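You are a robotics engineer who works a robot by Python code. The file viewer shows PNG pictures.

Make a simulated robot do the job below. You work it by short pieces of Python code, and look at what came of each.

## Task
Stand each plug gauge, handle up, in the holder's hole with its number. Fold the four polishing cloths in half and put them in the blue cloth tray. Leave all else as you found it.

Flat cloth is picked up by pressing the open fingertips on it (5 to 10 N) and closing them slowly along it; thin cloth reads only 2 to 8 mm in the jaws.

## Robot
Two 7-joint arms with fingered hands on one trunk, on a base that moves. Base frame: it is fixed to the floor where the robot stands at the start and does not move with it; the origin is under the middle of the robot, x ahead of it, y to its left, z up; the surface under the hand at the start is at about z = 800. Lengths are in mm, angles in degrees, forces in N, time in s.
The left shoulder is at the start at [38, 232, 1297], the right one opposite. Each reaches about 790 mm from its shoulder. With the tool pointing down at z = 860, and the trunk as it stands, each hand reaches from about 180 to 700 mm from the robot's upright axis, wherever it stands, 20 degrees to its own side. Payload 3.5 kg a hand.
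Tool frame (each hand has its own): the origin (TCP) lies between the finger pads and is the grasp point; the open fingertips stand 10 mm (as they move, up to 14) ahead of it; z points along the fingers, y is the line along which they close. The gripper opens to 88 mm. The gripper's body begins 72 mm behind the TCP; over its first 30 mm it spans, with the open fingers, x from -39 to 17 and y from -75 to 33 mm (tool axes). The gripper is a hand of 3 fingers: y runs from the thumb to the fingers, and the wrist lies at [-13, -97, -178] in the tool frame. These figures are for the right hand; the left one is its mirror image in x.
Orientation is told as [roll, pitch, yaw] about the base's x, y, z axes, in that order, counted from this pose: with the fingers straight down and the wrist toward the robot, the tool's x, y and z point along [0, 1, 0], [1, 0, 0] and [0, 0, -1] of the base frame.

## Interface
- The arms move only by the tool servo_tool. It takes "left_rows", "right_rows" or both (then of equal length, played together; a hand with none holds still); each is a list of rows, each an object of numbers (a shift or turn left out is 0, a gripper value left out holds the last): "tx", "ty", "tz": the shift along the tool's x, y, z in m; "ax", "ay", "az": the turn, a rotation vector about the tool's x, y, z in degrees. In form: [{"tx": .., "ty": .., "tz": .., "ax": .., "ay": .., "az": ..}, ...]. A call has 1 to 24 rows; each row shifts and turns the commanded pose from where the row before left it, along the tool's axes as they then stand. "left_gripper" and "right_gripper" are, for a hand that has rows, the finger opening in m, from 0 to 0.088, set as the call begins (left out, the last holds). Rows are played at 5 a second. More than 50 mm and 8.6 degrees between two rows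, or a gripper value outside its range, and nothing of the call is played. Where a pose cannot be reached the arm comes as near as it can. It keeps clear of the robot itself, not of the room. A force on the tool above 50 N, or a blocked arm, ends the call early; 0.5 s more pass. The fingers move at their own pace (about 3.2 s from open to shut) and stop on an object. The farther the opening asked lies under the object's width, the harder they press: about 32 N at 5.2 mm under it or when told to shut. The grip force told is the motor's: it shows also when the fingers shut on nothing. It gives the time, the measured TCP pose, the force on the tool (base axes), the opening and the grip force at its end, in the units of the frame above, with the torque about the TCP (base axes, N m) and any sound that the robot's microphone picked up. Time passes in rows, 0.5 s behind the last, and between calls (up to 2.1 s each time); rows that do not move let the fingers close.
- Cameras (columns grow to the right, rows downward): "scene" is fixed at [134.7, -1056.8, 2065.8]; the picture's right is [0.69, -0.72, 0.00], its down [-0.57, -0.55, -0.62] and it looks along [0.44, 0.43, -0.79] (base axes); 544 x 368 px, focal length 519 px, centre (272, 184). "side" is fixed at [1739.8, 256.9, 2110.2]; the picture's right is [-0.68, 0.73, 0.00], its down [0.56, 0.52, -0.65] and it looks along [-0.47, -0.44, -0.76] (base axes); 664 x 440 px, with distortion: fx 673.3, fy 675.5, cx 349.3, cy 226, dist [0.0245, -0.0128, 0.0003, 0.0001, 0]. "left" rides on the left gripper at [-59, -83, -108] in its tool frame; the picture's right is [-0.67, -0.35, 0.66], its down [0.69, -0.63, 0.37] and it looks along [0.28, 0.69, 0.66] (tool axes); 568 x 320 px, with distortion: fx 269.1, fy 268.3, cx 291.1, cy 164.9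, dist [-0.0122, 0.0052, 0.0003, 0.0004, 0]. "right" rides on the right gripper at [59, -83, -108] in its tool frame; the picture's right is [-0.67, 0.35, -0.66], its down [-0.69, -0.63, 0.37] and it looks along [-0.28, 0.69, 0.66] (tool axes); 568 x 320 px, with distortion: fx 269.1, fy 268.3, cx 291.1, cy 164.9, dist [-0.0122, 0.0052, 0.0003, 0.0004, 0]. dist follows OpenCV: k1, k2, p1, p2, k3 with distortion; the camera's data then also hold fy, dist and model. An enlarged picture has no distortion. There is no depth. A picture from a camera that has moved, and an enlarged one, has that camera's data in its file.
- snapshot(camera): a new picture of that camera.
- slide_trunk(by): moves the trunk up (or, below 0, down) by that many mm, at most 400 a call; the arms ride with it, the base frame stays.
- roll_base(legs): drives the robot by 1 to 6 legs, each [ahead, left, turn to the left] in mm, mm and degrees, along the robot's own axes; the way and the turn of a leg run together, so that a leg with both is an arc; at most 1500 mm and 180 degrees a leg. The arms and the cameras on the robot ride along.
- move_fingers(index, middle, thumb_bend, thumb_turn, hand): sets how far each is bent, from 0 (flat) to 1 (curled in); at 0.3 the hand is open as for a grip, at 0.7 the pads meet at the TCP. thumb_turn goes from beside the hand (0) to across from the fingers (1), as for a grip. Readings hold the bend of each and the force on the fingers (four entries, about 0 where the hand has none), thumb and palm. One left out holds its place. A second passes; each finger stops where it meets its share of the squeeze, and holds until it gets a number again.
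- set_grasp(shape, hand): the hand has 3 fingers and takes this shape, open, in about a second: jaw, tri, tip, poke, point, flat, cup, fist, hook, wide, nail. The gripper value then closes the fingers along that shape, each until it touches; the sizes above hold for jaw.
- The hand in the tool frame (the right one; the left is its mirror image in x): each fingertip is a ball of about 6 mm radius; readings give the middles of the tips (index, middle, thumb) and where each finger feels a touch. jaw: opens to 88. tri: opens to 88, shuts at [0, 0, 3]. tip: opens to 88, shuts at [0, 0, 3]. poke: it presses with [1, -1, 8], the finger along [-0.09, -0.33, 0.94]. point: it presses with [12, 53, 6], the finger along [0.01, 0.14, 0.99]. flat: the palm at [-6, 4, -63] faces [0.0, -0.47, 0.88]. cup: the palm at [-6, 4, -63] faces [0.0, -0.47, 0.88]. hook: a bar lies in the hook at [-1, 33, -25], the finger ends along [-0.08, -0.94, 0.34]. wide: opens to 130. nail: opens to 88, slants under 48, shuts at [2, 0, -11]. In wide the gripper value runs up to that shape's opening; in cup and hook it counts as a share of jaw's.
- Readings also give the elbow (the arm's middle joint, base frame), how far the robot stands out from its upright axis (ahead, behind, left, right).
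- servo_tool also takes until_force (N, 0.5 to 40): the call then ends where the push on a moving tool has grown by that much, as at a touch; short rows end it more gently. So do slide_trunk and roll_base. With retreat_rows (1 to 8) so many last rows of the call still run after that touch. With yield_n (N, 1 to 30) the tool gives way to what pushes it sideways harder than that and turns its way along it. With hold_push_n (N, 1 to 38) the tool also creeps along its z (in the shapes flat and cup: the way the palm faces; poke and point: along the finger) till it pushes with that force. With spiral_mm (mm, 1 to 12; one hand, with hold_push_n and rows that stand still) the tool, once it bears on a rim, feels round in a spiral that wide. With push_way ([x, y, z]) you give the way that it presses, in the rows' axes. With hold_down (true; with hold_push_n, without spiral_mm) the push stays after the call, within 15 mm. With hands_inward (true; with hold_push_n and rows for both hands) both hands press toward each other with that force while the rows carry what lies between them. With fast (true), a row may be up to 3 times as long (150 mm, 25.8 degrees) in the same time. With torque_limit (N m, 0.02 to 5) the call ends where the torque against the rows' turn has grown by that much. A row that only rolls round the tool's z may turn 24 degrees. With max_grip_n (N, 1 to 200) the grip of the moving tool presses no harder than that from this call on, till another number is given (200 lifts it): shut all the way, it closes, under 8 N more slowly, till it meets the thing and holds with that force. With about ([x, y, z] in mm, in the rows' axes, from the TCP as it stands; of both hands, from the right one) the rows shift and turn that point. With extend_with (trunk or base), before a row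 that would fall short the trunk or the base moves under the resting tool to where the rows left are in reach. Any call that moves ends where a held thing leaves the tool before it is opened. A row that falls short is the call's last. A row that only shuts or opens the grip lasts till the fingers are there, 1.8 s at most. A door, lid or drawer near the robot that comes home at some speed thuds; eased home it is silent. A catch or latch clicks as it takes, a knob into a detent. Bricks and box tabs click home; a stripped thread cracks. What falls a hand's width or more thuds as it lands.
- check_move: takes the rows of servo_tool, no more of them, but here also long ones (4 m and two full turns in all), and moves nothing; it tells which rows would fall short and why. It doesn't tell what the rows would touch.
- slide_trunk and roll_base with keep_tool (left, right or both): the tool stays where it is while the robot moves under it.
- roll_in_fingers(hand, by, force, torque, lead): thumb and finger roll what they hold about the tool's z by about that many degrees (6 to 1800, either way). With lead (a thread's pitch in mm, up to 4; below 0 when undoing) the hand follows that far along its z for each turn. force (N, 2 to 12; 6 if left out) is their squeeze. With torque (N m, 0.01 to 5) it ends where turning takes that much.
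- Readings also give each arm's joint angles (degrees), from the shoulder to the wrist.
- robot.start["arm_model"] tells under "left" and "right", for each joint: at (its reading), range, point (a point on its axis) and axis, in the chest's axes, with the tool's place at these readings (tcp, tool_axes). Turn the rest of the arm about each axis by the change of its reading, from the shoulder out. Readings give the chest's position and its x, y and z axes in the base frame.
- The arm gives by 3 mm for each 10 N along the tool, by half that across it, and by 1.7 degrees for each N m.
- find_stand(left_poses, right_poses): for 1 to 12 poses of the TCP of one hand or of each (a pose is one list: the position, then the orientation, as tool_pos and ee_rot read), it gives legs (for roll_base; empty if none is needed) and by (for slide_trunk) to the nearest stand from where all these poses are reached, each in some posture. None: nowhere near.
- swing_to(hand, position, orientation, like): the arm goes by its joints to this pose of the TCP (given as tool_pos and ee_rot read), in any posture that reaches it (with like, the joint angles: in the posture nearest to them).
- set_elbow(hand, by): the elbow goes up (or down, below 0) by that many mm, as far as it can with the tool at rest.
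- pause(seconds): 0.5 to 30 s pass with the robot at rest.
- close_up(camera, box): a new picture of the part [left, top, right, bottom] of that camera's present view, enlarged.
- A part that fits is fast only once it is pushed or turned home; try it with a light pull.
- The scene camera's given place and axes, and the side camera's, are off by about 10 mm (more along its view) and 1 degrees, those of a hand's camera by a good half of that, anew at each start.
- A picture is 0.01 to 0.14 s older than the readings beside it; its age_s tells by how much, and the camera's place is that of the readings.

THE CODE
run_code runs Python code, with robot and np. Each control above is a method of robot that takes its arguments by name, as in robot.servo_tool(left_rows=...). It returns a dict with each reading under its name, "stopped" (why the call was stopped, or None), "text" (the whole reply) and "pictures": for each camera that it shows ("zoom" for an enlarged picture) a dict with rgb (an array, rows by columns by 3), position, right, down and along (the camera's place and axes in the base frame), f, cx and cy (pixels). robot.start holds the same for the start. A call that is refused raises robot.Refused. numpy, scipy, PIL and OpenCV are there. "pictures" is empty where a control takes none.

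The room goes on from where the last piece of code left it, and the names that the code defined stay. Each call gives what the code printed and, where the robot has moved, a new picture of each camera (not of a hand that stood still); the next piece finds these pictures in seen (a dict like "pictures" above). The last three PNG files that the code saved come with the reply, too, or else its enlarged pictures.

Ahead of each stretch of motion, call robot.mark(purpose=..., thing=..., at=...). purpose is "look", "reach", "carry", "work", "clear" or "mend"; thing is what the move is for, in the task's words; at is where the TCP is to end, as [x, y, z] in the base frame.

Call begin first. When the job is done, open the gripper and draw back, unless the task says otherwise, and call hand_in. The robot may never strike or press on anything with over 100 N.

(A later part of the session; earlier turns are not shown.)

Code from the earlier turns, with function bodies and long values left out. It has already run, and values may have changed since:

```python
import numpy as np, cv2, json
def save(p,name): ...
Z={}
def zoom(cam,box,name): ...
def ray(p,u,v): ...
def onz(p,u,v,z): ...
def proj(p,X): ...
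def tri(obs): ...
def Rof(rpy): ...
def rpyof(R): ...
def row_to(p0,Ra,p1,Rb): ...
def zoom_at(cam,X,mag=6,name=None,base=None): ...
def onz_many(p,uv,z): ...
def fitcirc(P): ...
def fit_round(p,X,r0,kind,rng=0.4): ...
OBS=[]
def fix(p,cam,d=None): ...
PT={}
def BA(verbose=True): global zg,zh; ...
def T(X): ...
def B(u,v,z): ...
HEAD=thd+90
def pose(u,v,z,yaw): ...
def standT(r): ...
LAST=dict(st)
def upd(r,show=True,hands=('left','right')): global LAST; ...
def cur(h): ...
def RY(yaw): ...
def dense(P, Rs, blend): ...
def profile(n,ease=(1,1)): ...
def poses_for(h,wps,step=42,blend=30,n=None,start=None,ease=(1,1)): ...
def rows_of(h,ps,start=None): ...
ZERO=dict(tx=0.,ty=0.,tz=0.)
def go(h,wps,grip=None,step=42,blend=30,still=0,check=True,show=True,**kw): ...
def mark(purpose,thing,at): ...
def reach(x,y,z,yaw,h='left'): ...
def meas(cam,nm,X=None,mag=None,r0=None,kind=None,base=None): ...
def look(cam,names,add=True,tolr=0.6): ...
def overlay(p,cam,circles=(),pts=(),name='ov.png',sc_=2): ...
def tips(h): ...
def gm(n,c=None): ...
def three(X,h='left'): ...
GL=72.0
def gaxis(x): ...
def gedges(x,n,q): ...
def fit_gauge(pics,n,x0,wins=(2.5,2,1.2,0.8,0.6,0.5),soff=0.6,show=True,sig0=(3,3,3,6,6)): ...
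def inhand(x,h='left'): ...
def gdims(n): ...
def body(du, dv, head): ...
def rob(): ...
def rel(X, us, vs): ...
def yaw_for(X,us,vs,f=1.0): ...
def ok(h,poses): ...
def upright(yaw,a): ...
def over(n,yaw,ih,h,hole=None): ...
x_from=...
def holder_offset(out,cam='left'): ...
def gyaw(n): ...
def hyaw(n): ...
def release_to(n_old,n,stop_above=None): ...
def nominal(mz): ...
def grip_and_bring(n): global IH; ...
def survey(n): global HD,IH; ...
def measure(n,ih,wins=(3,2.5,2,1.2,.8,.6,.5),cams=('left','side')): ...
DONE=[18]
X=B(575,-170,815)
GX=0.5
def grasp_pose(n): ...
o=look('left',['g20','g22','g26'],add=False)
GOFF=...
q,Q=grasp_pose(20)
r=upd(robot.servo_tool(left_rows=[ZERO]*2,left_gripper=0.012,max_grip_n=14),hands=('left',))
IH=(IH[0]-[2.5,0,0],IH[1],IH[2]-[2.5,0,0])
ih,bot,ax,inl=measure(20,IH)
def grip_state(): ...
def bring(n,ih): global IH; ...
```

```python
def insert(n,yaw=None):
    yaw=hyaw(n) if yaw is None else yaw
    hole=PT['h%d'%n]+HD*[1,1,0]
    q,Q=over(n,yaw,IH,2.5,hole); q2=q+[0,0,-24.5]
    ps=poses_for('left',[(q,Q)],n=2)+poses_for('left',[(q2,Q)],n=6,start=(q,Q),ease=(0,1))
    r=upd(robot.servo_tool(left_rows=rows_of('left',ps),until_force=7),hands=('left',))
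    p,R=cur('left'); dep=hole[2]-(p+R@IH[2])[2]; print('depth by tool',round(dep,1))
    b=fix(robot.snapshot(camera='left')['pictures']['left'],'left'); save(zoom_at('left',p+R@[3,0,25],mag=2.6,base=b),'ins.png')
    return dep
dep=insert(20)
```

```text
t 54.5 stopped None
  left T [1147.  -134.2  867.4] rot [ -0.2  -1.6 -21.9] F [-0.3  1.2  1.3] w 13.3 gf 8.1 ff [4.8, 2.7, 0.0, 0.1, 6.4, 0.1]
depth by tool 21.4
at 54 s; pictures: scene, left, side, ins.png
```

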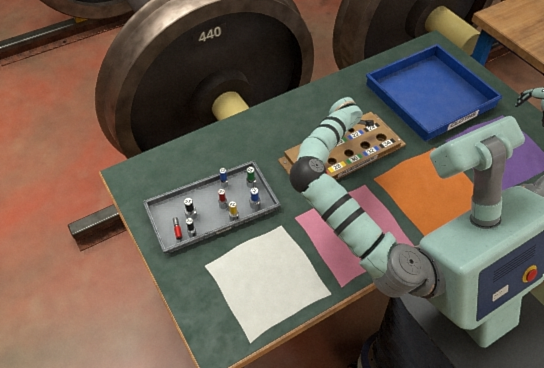

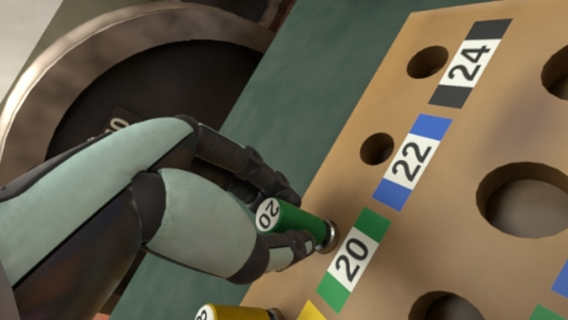

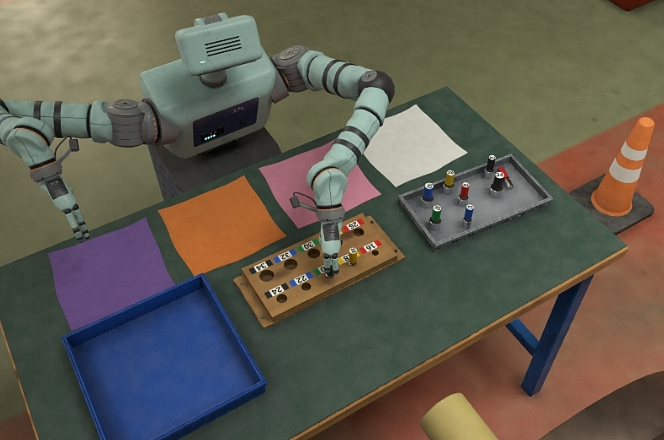

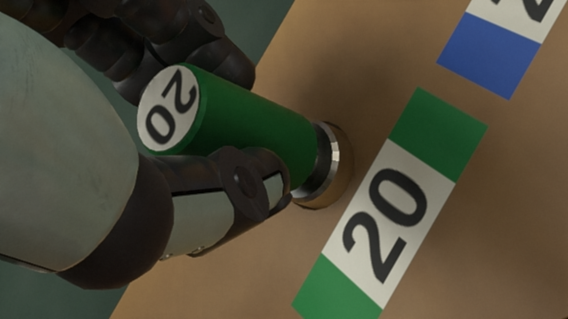

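```python
def release_to(n_old,n):
    p,R=cur('left'); q,Q=grasp_pose(n); op=38 if max(n,n_old)<28 else 42
    mark('clear','plug gauge %d'%n_old,p+[0,0,55])
    r=upd(robot.servo_tool(left_rows=[ZERO],left_gripper=op/1000),show=False)
    DONE.append(n_old)
    mark('reach','plug gauge %d'%n,q); hi=938; p,R=cur('left')
    ps=poses_for('left',[(np.array([p[0],p[1],hi]),R),(np.array([q[0],q[1],hi]),Q),(q+[0,0,30],Q)],step=44,blend=[40,40])
    ps+=[(q+[0,0,z],Q) for z in (19,9,3,0)]
    rows=rows_of('left',ps); t=robot.check_move(left_rows=rows)['text']
    if not t.startswith('every'): raise RuntimeError(t)
    return upd(robot.servo_tool(left_rows=rows),hands=('left',))
def seated(n):
    m_=meas('side','g%d'%n,X=PT['h%d'%n]+[0,0,52]); print(n,'seated, cap off by',T(m_['c']-PT['h%d'%n])[:2],round(m_['r'],2),round(m_['e'],2))
def grip(n):
    rr=gdims(n)[1]+6; cw=rr+np.sqrt(rr*rr-49)-13.5; ask=max(12,cw-(3.8 if n<=26 else 4.6))
    r=upd(robot.servo_tool(left_rows=[ZERO]*2,left_gripper=float(ask)/1000,max_grip_n=14),hands=('left',))
    if not grip_state(): raise RuntimeError('uneven grip')
    m,a,bt=nominal(cur('left')[0][2]-(zg-20)+0.4); d=np.array([-2.5,0.2,0]); return m+d,a,bt+d
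def cycle(n_old,n):
    r=release_to(n_old,n); seated(n_old)
    if r['stopped']: raise RuntimeError(r['stopped'])
    bring(n,grip(n)); survey(n)
cycle(20,22)
```

```text
t 60.4 stopped None
  left T [761.4 -99.9 862.2] rot [ 0.  -0.3 16.7] F [-0.7  1.4 -0.7] w 37.7 gf 0.0 ff [0.0, 0.0, 0.0, 0.0, 0.1, 0.0]
20 seated, cap off by [0.6 1.2] 8.55 0.04
t 62.0 stopped None
  left T [761.4 -99.9 862.1] rot [ 0.  -0.3 16.7] F [-0.7  1.5 -0.7] w 12.9 gf 0.0 ff [0.1, 0.1, 0.1, 0.0, 0.0, 0.0]
  tips [[-5.1, 12.2, 2.3], [9.5, 11.7, 2.9], [-0.1, -11.4, 1.6]] touch [[-4.6, 9.3, 2.7], [6.3, 7.1, 3.1], [-1.1, -8.9, 1.4]]
Traceback (most recent call last):
  File "code36", line 24, in <module>
    cycle(20,22)
    ~~~~~^^^^^^^
  File "code36", line 23, in cycle
    bring(n,grip(n)); survey(n)
            ~~~~^^^
  File "code36", line 18, in grip
    if not grip_state(): raise RuntimeError('uneven grip')
                         ^^^^^^^^^^^^^^^^^^^^^^^^^^^^^^^^^
RuntimeError: uneven grip
at 62 s; pictures: scene, left, side, 425_zoom.png
```

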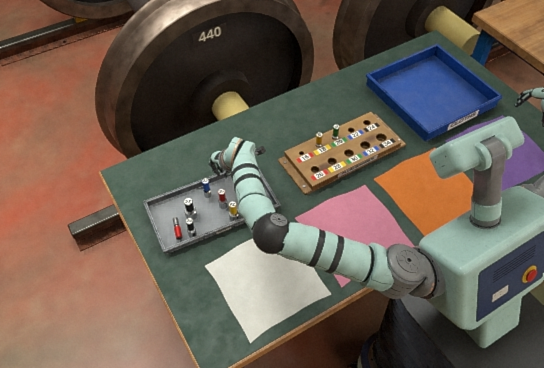

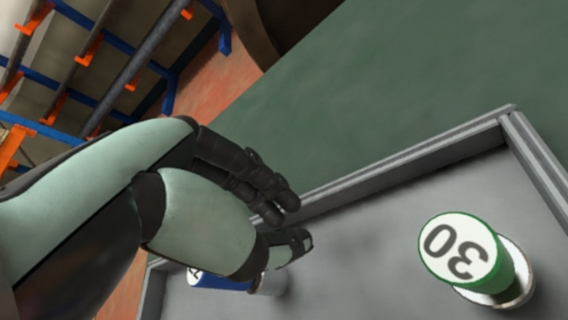

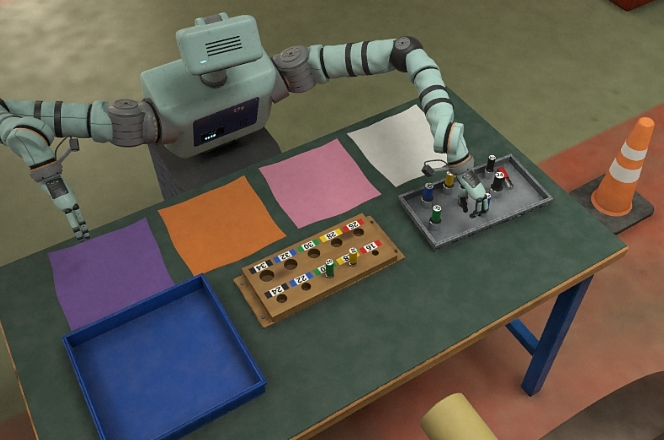

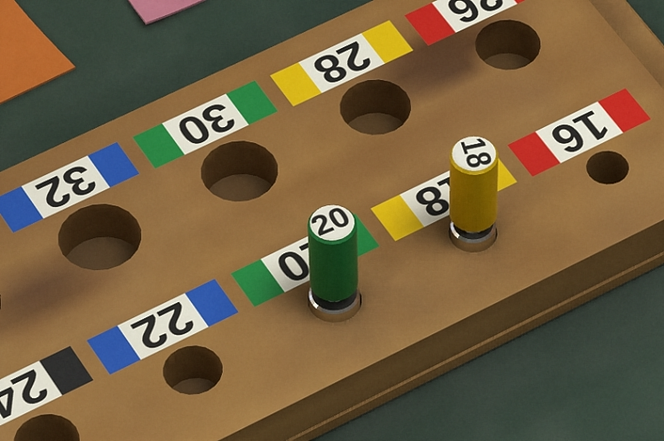

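```python
print(LAST['text'].split('right_tool_pos')[0]); print([k for k in LAST if 'sound' in k])
X=B(720,-110,850)
for cam,k,mag in [('scene','a',5),('side','b',5),('left','c',1.6)]:
    b=fix(robot.snapshot(camera=cam)['pictures'][cam],cam); Z[k]=zoom_at(cam,X,mag=mag,base=b); overlay(Z[k],cam,gm(22),name=k+'.png')
o=look('side',['g%d'%n for n in range(24,36,2)],add=False)
```

```text
time: 62.0
left_tool_pos: [709.2, -294.5, 862.1]
left_ee_rot: [0.0, -0.3, 91.6]
left_wrist_force: [-0.3, 1.6, -0.7]
left_mean force: [-0.3, 1.62, -0.7]
left_wrist_torque: [-0.13, 0.06, -0.11]
left_grip_width: 12.9
left_gripper_force: 0.0
left_shape: jaw
left_bend: [0.65, 0.65, 0.64, 1.0]
left_finger forces: [0.1, 0.1, 0.1, 0.0, 0.0, 0.0]
left_fingertips: [[-5.1, 12.2, 2.3], [9.5, 11.7, 2.9], [-0.1, -11.4, 1.6]]
left_joint angles: [118.1, 78.6, -103.5, 77.9, 99.2, -59.4, 63.9]
left_elbow: [561.0, -645.0, 1085.0]

[]
side g24 dT [-0.  -0.1] d 17.13 e 0.04 ok
side g26 dT [-0.3  1.8] d 26.52 e 0.91 BAD
side g28 dT [-0.  -0.3] d 18.33 e 0.18 ok
side g30 dT [-0.  -0.1] d 19.44 e 0.05 ok
side g32 dT [ 0.  -0.2] d 20.73 e 0.05 ok
side g34 dT [-0.  -0.1] d 22.02 e 0.05 ok
at 62 s; pictures: a.png, b.png, c.png
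```

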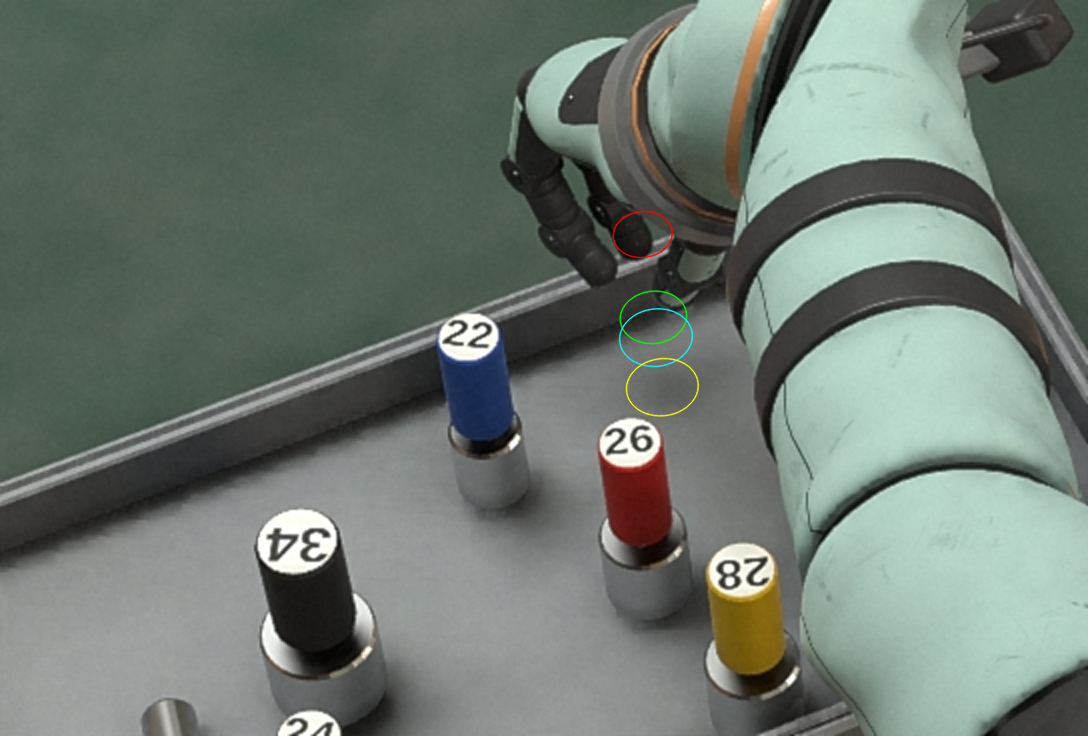

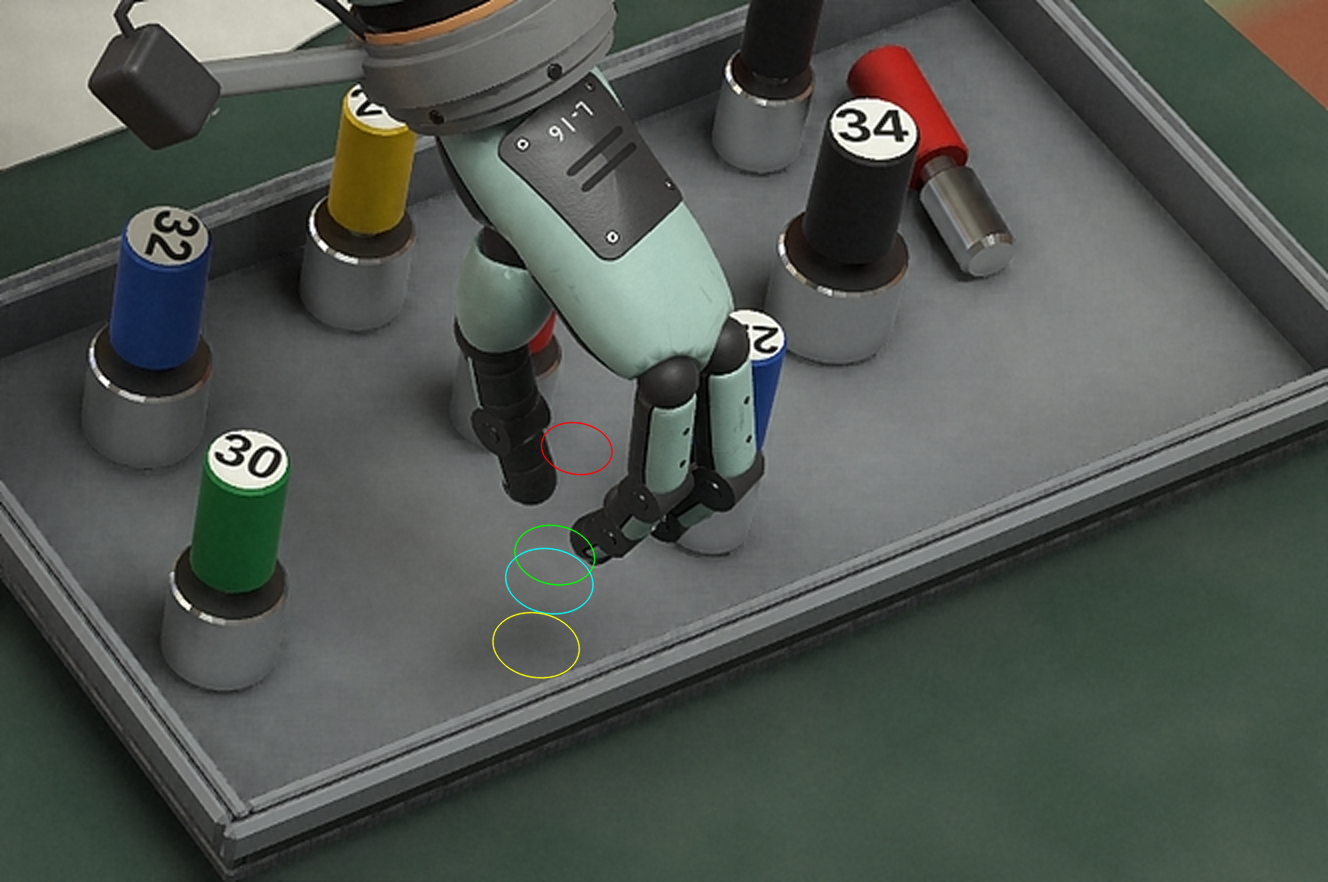

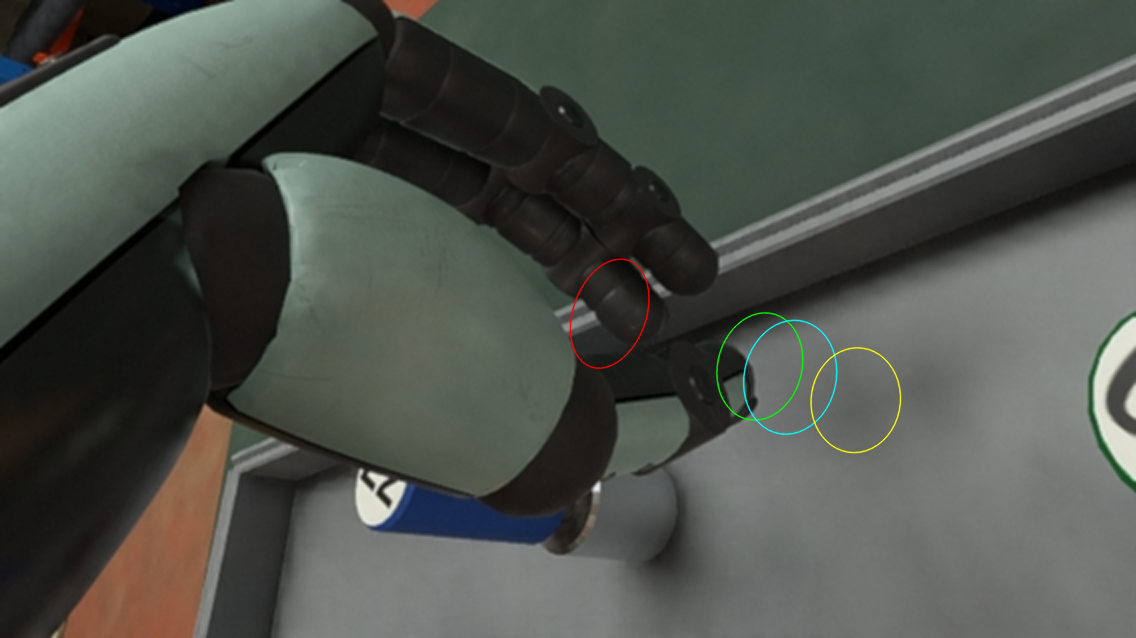

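```python
def upd(r,show=True,hands=('left','right')):
    global LAST
    LAST={k:v for k,v in LAST.items() if 'touch' not in k}; LAST.update(r)
    if show:
        print('t',r.get('time'),'stopped',r.get('stopped'),*[(k,r[k]) for k in r if 'sound' in k or 'heard' in k])
        for h in hands:
            if h+'_tool_pos' in r:
                rot=np.array(r[h+'_ee_rot'],float)
                print(' ',h,'T',T(r[h+'_tool_pos']),'rot',rot-[0,0,HEAD],'F',T(r[h+'_wrist_force']),'w',r[h+'_grip_width'],'gf',r[h+'_gripper_force'],'ff',r.get(h+'_finger forces'))
    return r
X=onz(fix(Z['a'],'scene'),234,168,zg); m_=meas('scene','g22',X=X); print(T(m_['c']),m_['r'],m_['e'])
OBS=[o_ for o_ in OBS]; G22old=PT['g22'].copy(); PT['g22']=m_['c']
p,R=cur('left'); q,Q=grasp_pose(22)
mark('mend','plug gauge 22',q)
r=go('left',[(p+[0,0,58],R),(q+[0,0,58],Q),(q+[0,0,38],Q)],grip=38,step=20,blend=[20,18])
o=look('left',['g22','g26','g30'],add=False)
```

```text
[ 698.9 -109.2  878.2] 8.688921567314635 0.04334551943008336
t 63.9 stopped None
  left T [ 700.  -107.8  899.2] rot [-0.1  0.2 22.2] F [ 0.4 -0.3  1.3] w 38.4 gf 0.0 ff [0.0, 0.1, 0.1, 0.0, 0.0, 0.0]
left g22 dT [-2.  -0.2] d 21.77 e 0.68 BAD
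at 64 s; pictures: scene, left, side, 442_zoom.png, 446_zoom.png
```

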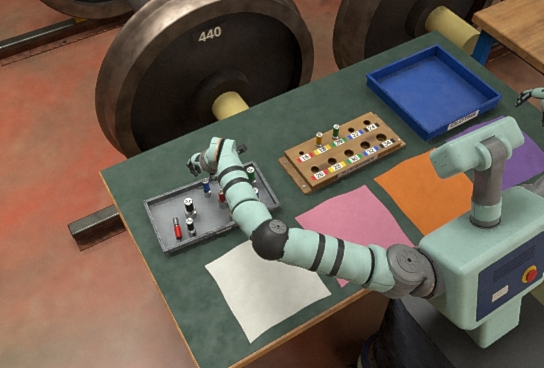

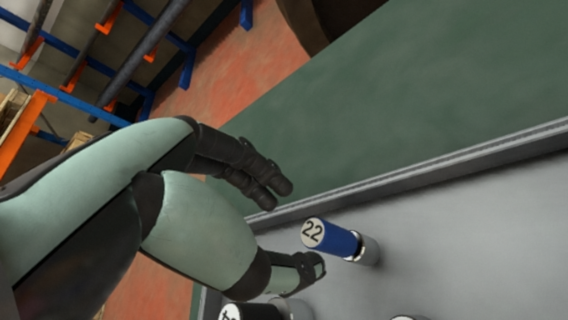

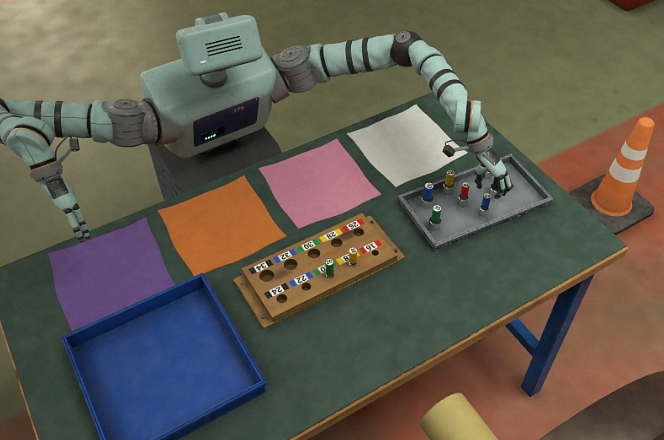

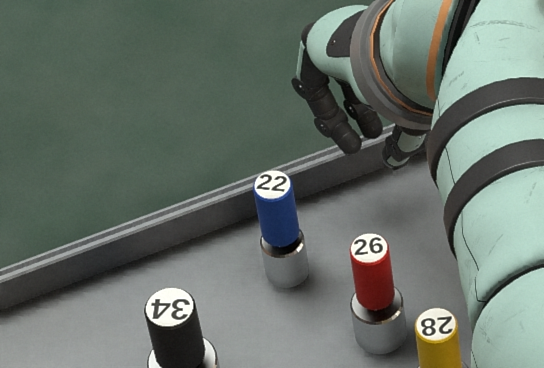

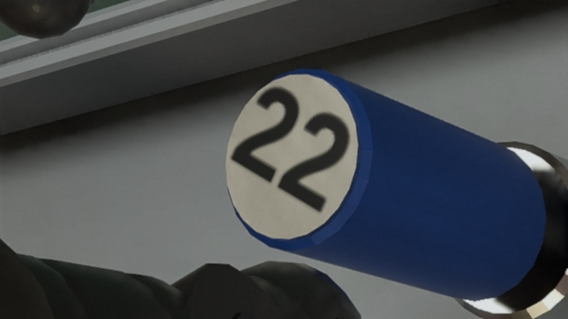

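```python
def locate(n,show=False):
    g=PT['g%d'%n]+GOFF; pics={}
    b=fix(robot.snapshot(camera='left')['pictures']['left'],'left'); pics['left']=zoom_at('left',g-[0,0,35],mag=2.6,base=b)
    x,inl=fit_gauge(pics,n,np.array([*(g-[0,0,20]),0,0]),wins=(3,2.5,2,1.2,.8,.6,.5),soff=0.05,sig0=(3,3,0.05,0.3,0.3),show=show)
    m=inhand(x)[0]; print('  locate',n,'dT',T(x[:3]-PT['g%d'%n])[:2],'in tool',m,inl); return x,m,inl['left']
def descend(n):
    global GOFF
    x,m,k=locate(n)
    if k<45: raise RuntimeError('not found')
    GOFF=(x[:3]-PT['g%d'%n])*[1,1,0]
    q,Q=grasp_pose(n); r=go('left',[(q+[0,0,20],Q),(q,Q)],step=12,blend=8)
    x,m,k=locate(n,True)
    if k<45 or abs(m[0]-GX)>1.5 or abs(m[1])>2: raise RuntimeError('off centre')
descend(22)
ih=grip(22)
```

```text
locate 22 dT [0.8 0.3] in tool [ 0.8 -0.7 41.1] {'left': 91}
t 65.3 stopped None
  left T [ 700.4 -108.8  861.4] rot [ 0.   0.2 22.7] F [-1.5  1.4  1.3] w 38.4 gf 0.1 ff [0.0, 0.1, 0.0, 0.0, 0.0, 0.0]
  locate 22 dT [0.7 0.3] in tool [0.8 0.2 3.3] {'left': 88}
t 67.0 stopped None
  left T [ 700.6 -108.6  861.7] rot [ 0.   0.2 22.7] F [-0.9  1.7  1.1] w 15.6 gf 9.5 ff [4.0, 0.7, 0.1, 0.0, 4.7, 0.0]
  tips [[-5.1, 12.4, 2.6], [9.5, 13.4, 3.0], [0.3, -13.6, 2.1]] touch [[-3.2, 8.3, 3.7], [6.8, 8.3, 3.4], [0.1, -9.2, 2.0]]
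at 67 s; pictures: scene, left, side, fit.png
```

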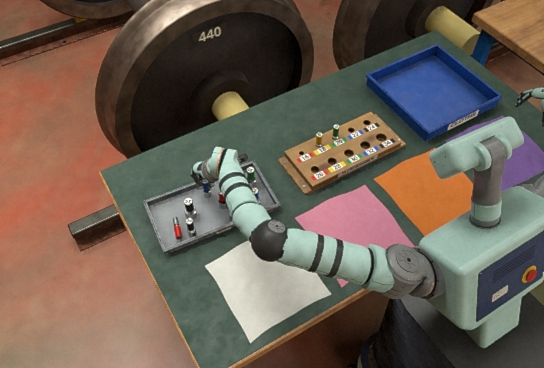

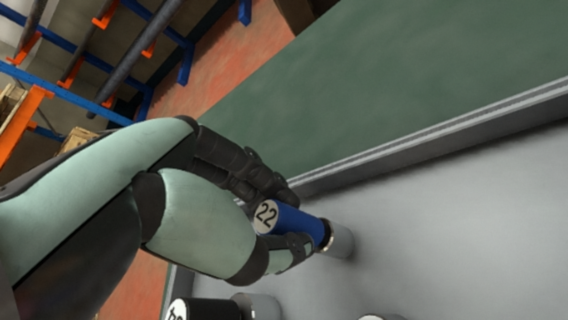

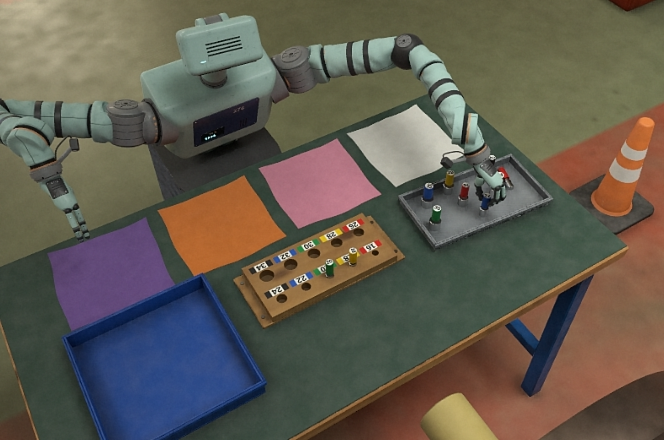

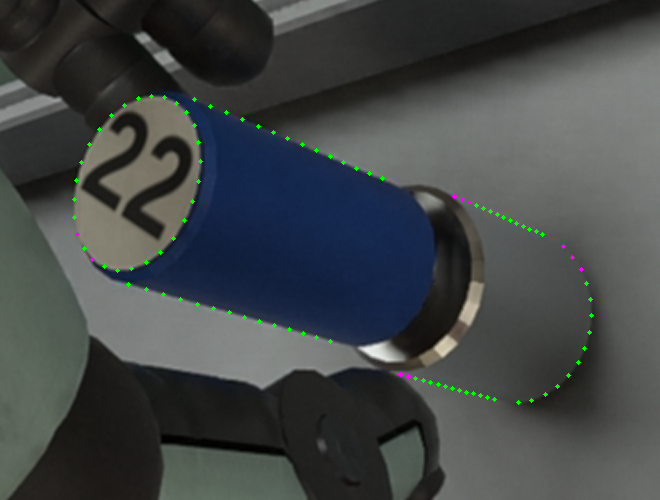

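```python
def bring(n,ih):
    global IH
    IH=ih; p,R=cur('left')
    q,Q=over(n,hyaw(n),IH,8); mark('carry','plug gauge %d'%n,q-[0,0,28]); hi=972
    r=go('left',[(p+[0,0,18],R)],step=9)
    if not grip_state(): raise RuntimeError('uneven grip')
    p,R=cur('left')
    wps=[(np.array([p[0],p[1],hi]),R),(np.array([q[0],q[1],hi]),Q),(q+[0,0,12],Q)]
    step=36
    while True:
        ps=poses_for('left',wps,step=step,blend=[30,34])+[(q+[0,0,4],Q),(q,Q)]
        if len(ps)<=24: break
        step+=2
    rows=rows_of('left',ps); t=robot.check_move(left_rows=rows)['text']
    if not t.startswith('every'): raise RuntimeError(t)
    r=upd(robot.servo_tool(left_rows=rows),hands=('left',))
    if not grip_state(): raise RuntimeError('uneven grip')
bring(22,ih); survey(22)
```

```text
t 68.1 stopped None
  left T [ 700.2 -108.6  879. ] rot [-0.1  0.2 22.7] F [-1.   2.  -3.8] w 15.0 gf 13.7 ff [8.3, 2.4, 0.0, 0.0, 10.7, 0.1]
  tips [[-6.6, 11.5, 3.3], [9.4, 10.9, 2.2], [0.3, -13.6, 2.1]] touch [[-3.9, 8.7, 3.0], [7.4, 7.9, 2.0], [-0.2, -8.9, 2.4]]
t 73.0 stopped None
  left T [1211.7 -133.1  894.4] rot [  0.5  -1.2 -27.5] F [-1.8  0.5  0.6] w 14.3 gf 13.2 ff [9.1, 3.0, 0.0, 0.0, 11.4, 0.1]
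  tips [[-5.4, 11.1, 2.8], [8.9, 10.9, 1.8], [-0.7, -12.2, 2.3]] touch [[-4.9, 7.9, 3.3], [6.2, 7.7, 2.3], [-0.3, -9.6, 1.9]]
left h24 dT [ 0.  -0.2] d 25.12 e 0.05 ok
left h34 dT [-0.1 -0.1] d 35.1 e 0.06 ok
holder [-0.  -0.1 -0.1] 0.3713878202764216
inl {'left': 84, 'side': 33} offs [-0.2 -0.1 -0.1 -0.3] inhand [ 0.4 -0.5  3.8] [-0.1 -1.1] | bottom-hole [0.4 1.1 6. ] tilt [-0.4  0.3]
at 73 s; pictures: scene, left, side, fit.png
```

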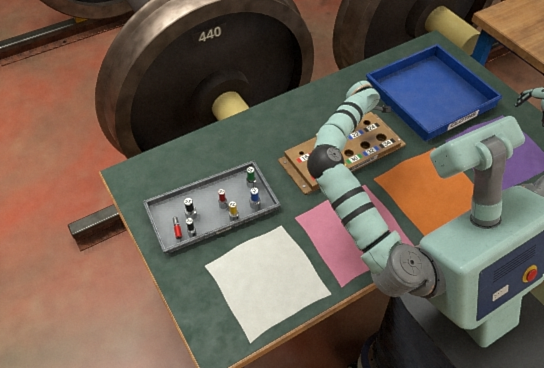

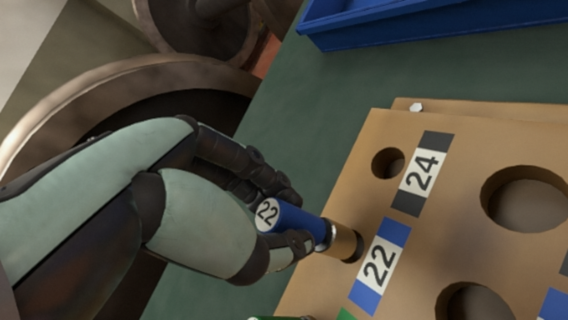

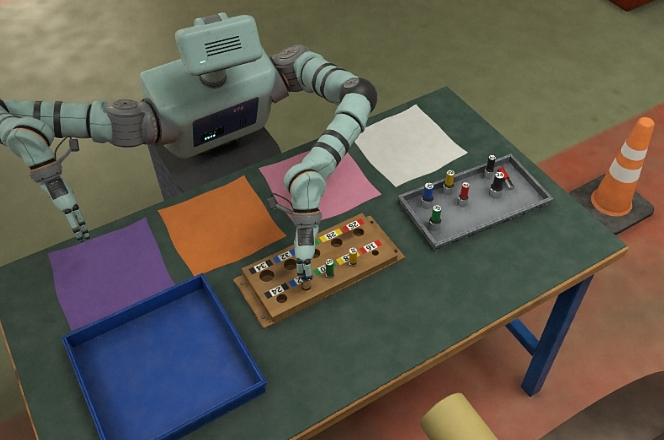

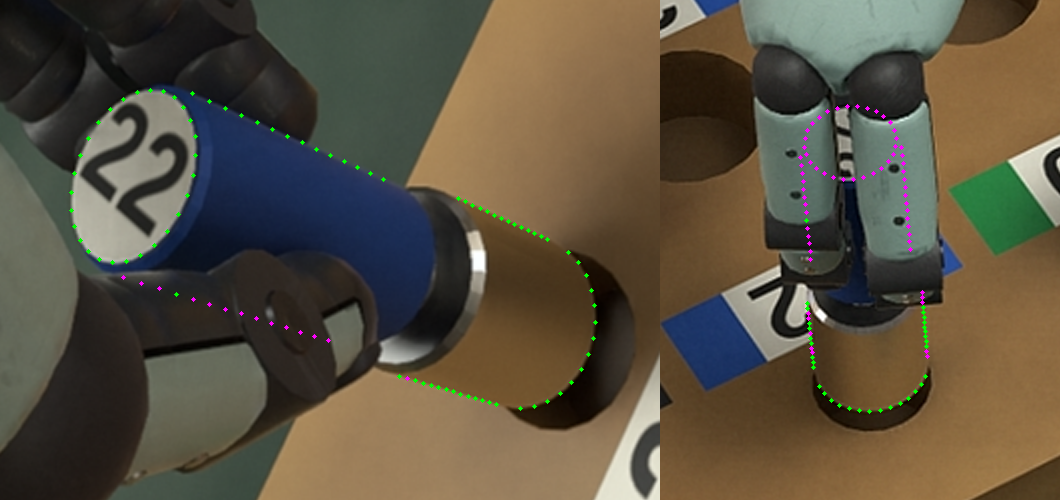

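```python
def release_to(n_old,n):
    p,R=cur('left'); q,Q=grasp_pose(n); op=38 if max(n,n_old)<28 else 42
    mark('clear','plug gauge %d'%n_old,p+[0,0,55])
    r=upd(robot.servo_tool(left_rows=[ZERO],left_gripper=op/1000),show=False)
    DONE.append(n_old)
    mark('reach','plug gauge %d'%n,q); hi=945; p,R=cur('left')
    wps=[(np.array([p[0],p[1],hi]),R),(np.array([q[0],q[1],hi]),Q),(q+[0,0,42],Q)]
    step=36
    while True:
        ps=[(p+[0,0,8],R)]+poses_for('left',wps,step=step,blend=[32,36],start=(p+[0,0,8],R))+[(q+[0,0,38],Q)]
        if len(ps)<=24: break
        step+=2
    rows=rows_of('left',ps); t=robot.check_move(left_rows=rows)['text']
    if not t.startswith('every'): raise RuntimeError(t)
    return upd(robot.servo_tool(left_rows=rows),hands=('left',))
dep=insert(22)
if dep>18.5:
    release_to(22,24); seated(22); locate(24,True)
```

```text
t 75.1 stopped None
  left T [1211.5 -133.5  866.8] rot [  0.   -1.1 -27.9] F [-0.3  0.2 -0.3] w 13.9 gf 13.1 ff [9.9, 2.9, 0.0, 0.0, 11.4, 0.1]
depth by tool 21.6
t 81.8 stopped None
  left T [ 598.5 -207.3  896.3] rot [-0.3  0.  36. ] F [-0.8  1.3 -0.9] w 37.4 gf 0.0 ff [0.0, 0.1, 0.0, 0.0, 0.1, 0.0]
22 seated, cap off by [0.4 1.1] 8.55 0.04
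  locate 24 dT [0.7 0.5] in tool [ 0.8 -3.2 38.2] {'left': 77}
at 82 s; pictures: scene, left, side, ins.png, fit.png
```

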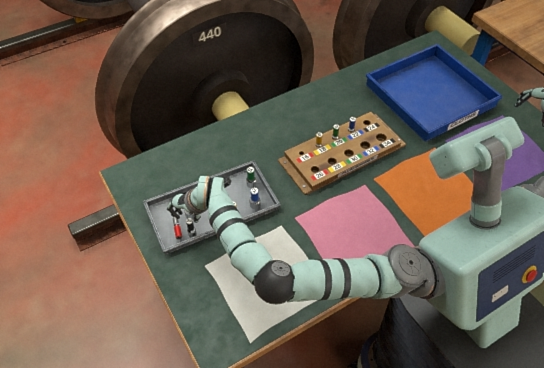

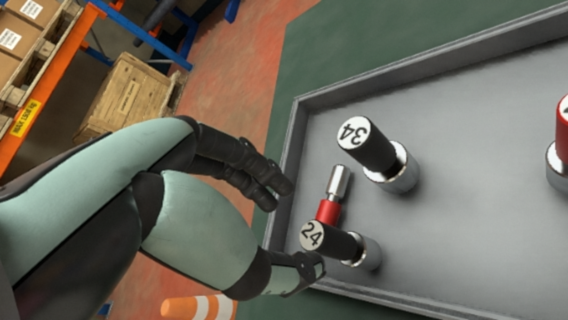

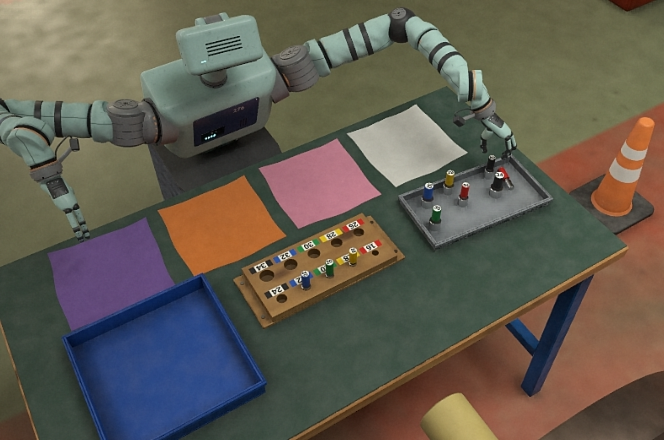

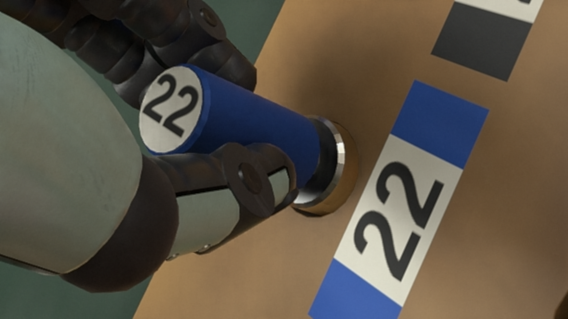

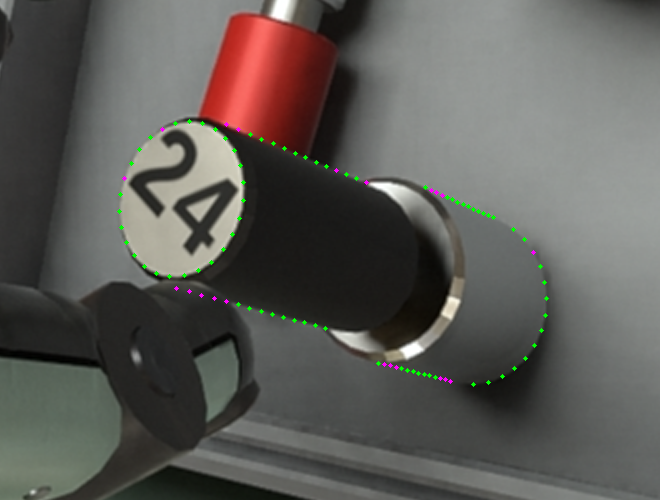

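```python
descend(24); ih=grip(24); bring(24,ih); survey(24)
```

```text
locate 24 dT [0.7 0.5] in tool [ 0.7 -3.2 38.2] {'left': 76}
t 82.8 stopped None
  left T [ 600.7 -210.4  861.7] rot [-0.2 -0.1 36. ] F [-0.1  1.1  1.6] w 37.4 gf 0.0 ff [0.0, 0.1, 0.1, 0.0, 0.0, 0.1]
  locate 24 dT [0.6 0.3] in tool [0.7 0.5 3.6] {'left': 82}
t 84.5 stopped None
  left T [ 600.8 -210.7  862. ] rot [-0.3  0.  36. ] F [0.7 0.9 0.8] w 13.9 gf 11.6 ff [6.2, 2.1, 0.0, 0.0, 8.1, 0.0]
  tips [[-5.0, 11.6, 3.1], [9.8, 10.9, 2.0], [0.2, -13.5, 1.9]] touch [[-3.3, 9.1, 2.4], [7.0, 7.6, 2.1], [0.9, -9.1, 2.0]]
t 85.6 stopped None
  left T [ 600.3 -210.1  879.3] rot [-0.3  0.  36. ] F [-2.5  0.5 -3.2] w 13.9 gf 11.5 ff [7.6, 4.0, 0.0, 0.0, 9.9, 0.0]
  tips [[-5.4, 11.3, 2.8], [9.4, 11.6, 3.7], [0.2, -13.5, 1.9]] touch [[-2.9, 8.9, 3.7], [7.0, 7.6, 3.6], [1.3, -9.2, 2.2]]
t 91.7 stopped None
  left T [1275.2 -135.1  895.4] rot [  0.1  -1.2 -33.2] F [ 0.3 -0.3 -0.8] w 12.9 gf 8.9 ff [5.0, 4.1, 0.0, 0.0, 8.2, 0.0]
  tips [[-5.1, 10.4, 2.8], [9.1, 12.5, 2.8], [-1.4, -13.1, 2.7]] touch [[-3.2, 6.8, 3.8], [7.5, 9.1, 3.0], [0.3, -9.0, 2.2]]
left h34 dT [-0.1 -0.2] d 35.15 e 0.06 ok
holder [-0.1 -0.2 -0. ] 0.003185517638558567
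inl {'left': 43, 'side': 34} offs [ 0.1  0.3  0.1 -0.1] inhand [ 3.  -1.   4.7] [-1.8 -0.7] | bottom-hole [-0.6 -0.3  6.1] tilt [ 1.7 -0.5]
at 92 s; pictures: scene, left, side, fit.png
```

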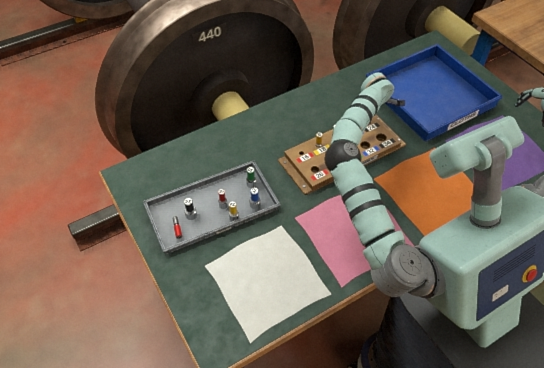

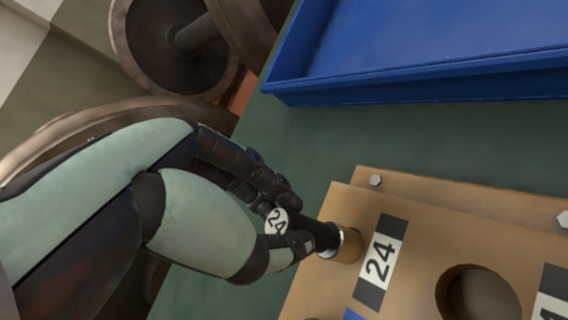

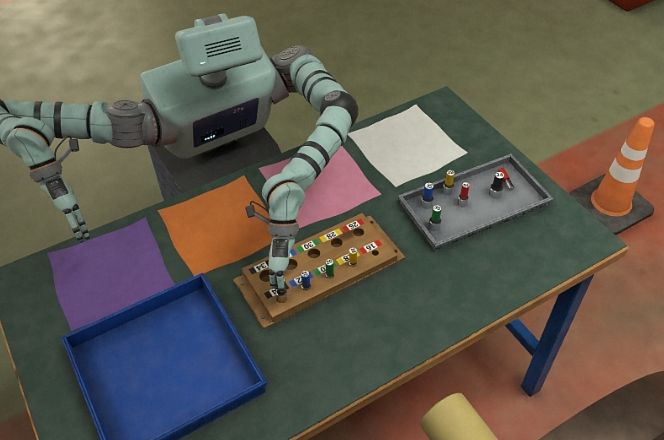

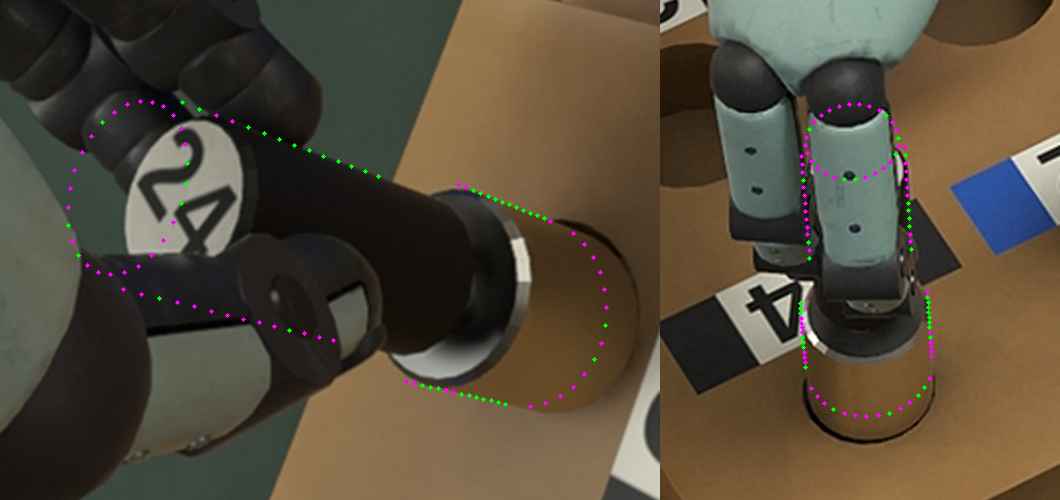

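```python
def measure(n,ih,wins=(3,2.5,2,1.2,.8,.6,.5),cams=('left','side'),tries=(0,4,8,12)):
    p,R=cur('left'); pics={}
    for cam in cams:
        b=fix(robot.snapshot(camera=cam)['pictures'][cam],cam); pics[cam]=zoom_at(cam,p+R@[3,0,28],mag=(2.4 if cam=='left' else 6),base=b)
    best=None
    for dz in tries:
        x0=x_from((ih[0]+ih[1]*dz,ih[1],ih[2]))
        x,inl=fit_gauge(pics,n,x0,wins=wins,soff=0.4,sig0=(2,2,2,4,4),show=False)
        if best is None or inl['left']>best[1]['left']: best=(x,inl)
        if inl['left']>=72: break
    x,inl=fit_gauge(pics,n,best[0][:5],wins=(.8,.6,.5),soff=0.4,sig0=(2,2,2,4,4))
    ih=inhand(x); top,ax=gaxis(x); bot=top+ax*GL
    print('inl',inl,'offs',x[5:],'inhand',ih[0],np.degrees(ih[1][:2]),'| bottom-hole',T(bot-PT['h%d'%n]),'tilt',np.degrees(T(ax)[:2]))
    return ih,bot,ax,inl
IH,bot,ax,inl=measure(24,ih)
```

```text
inl {'left': 68, 'side': 38} offs [-0.1  0.1 -0.1  0. ] inhand [ 3.1 -0.6 13.4] [-2.1 -1. ] | bottom-hole [-0.4 -0.2 -2.6] tilt [ 1.7 -0.9]
at 92 s; pictures: fit.png
```

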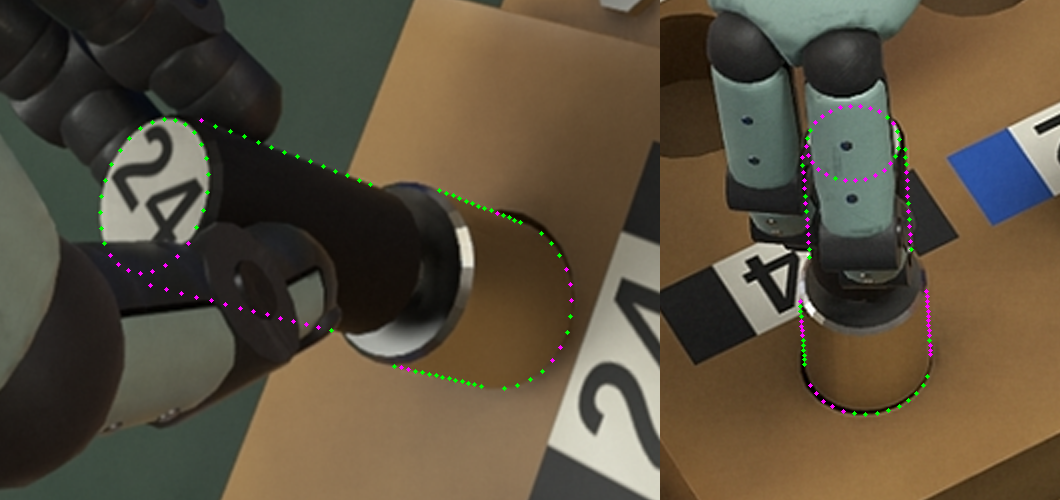

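```python
n=24; hole=PT['h24']+HD*[1,1,0]
q,Q=over(n,hyaw(n),IH,-6,hole); q2=q+[0,0,-15.5]
ps=poses_for('left',[(q,Q)],n=2)+poses_for('left',[(q2,Q)],n=4,start=(q,Q),ease=(0,1))
r=upd(robot.servo_tool(left_rows=rows_of('left',ps),until_force=7),hands=('left',))
IH,bot,ax,inl=measure(24,IH,tries=(0,-3,3))
dep=hole[2]-bot[2]; print(dep)
GZ=855.0
def grasp_pose(n):
    R=RY(gyaw(n)); g=PT['g%d'%n]+GOFF; return np.array([g[0],g[1],GZ])-R@[GX,-0.3,0],R
def release_to(n_old,n):
    p,R=cur('left'); q,Q=grasp_pose(n); op=38 if max(n,n_old)<28 else 42
    mark('clear','plug gauge %d'%n_old,p+[0,0,55])
    r=upd(robot.servo_tool(left_rows=[ZERO],left_gripper=op/1000),show=False)
    DONE.append(n_old)
    mark('reach','plug gauge %d'%n,q); hi=945; p,R=cur('left')
    wps=[(np.array([p[0],p[1],hi]),R),(np.array([q[0],q[1],hi]),Q),(np.array([q[0],q[1],904]),Q)]
    step=36
    while True:
        ps=[(p+[0,0,8],R)]+poses_for('left',wps,step=step,blend=[32,36],start=(p+[0,0,8],R))+[(np.array([q[0],q[1],900]),Q)]
        if len(ps)<=24: break
        step+=2
    rows=rows_of('left',ps); t=robot.check_move(left_rows=rows)['text']
    if not t.startswith('every'): raise RuntimeError(t)
    return upd(robot.servo_tool(left_rows=rows),hands=('left',))
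if dep>18:
    release_to(24,26); seated(24); locate(26,False)
```

```text
t 93.4 stopped None
  left T [1277.9 -136.4  876.8] rot [  2.   -1.  -33.2] F [-0.6  1.2  0.1] w 11.6 gf 4.2 ff [3.7, 3.6, 0.0, 0.0, 6.0, 0.0]
inl {'left': 43, 'side': 20} offs [-0.   0.1 -0.1  0. ] inhand [ 3.6 -0.7 14.1] [-1.5 -0.6] | bottom-hole [ -0.4   0.3 -21.7] tilt [-0.2  0.7]
21.73033543938027
t 100.2 stopped None
  left T [ 722.6 -168.6  899. ] rot [ 0.1  0.2 22.8] F [-2.2  0.2  1. ] w 36.4 gf 0.1 ff [0.1, 0.0, 0.0, 0.0, 0.0, 0.0]
24 seated, cap off by [-0.4  0.3] 8.53 0.04
  locate 26 dT [0.8 0.4] in tool [-0.2  1.8 40.8] {'left': 85}
at 100 s; pictures: scene, left, side, fit.png
```

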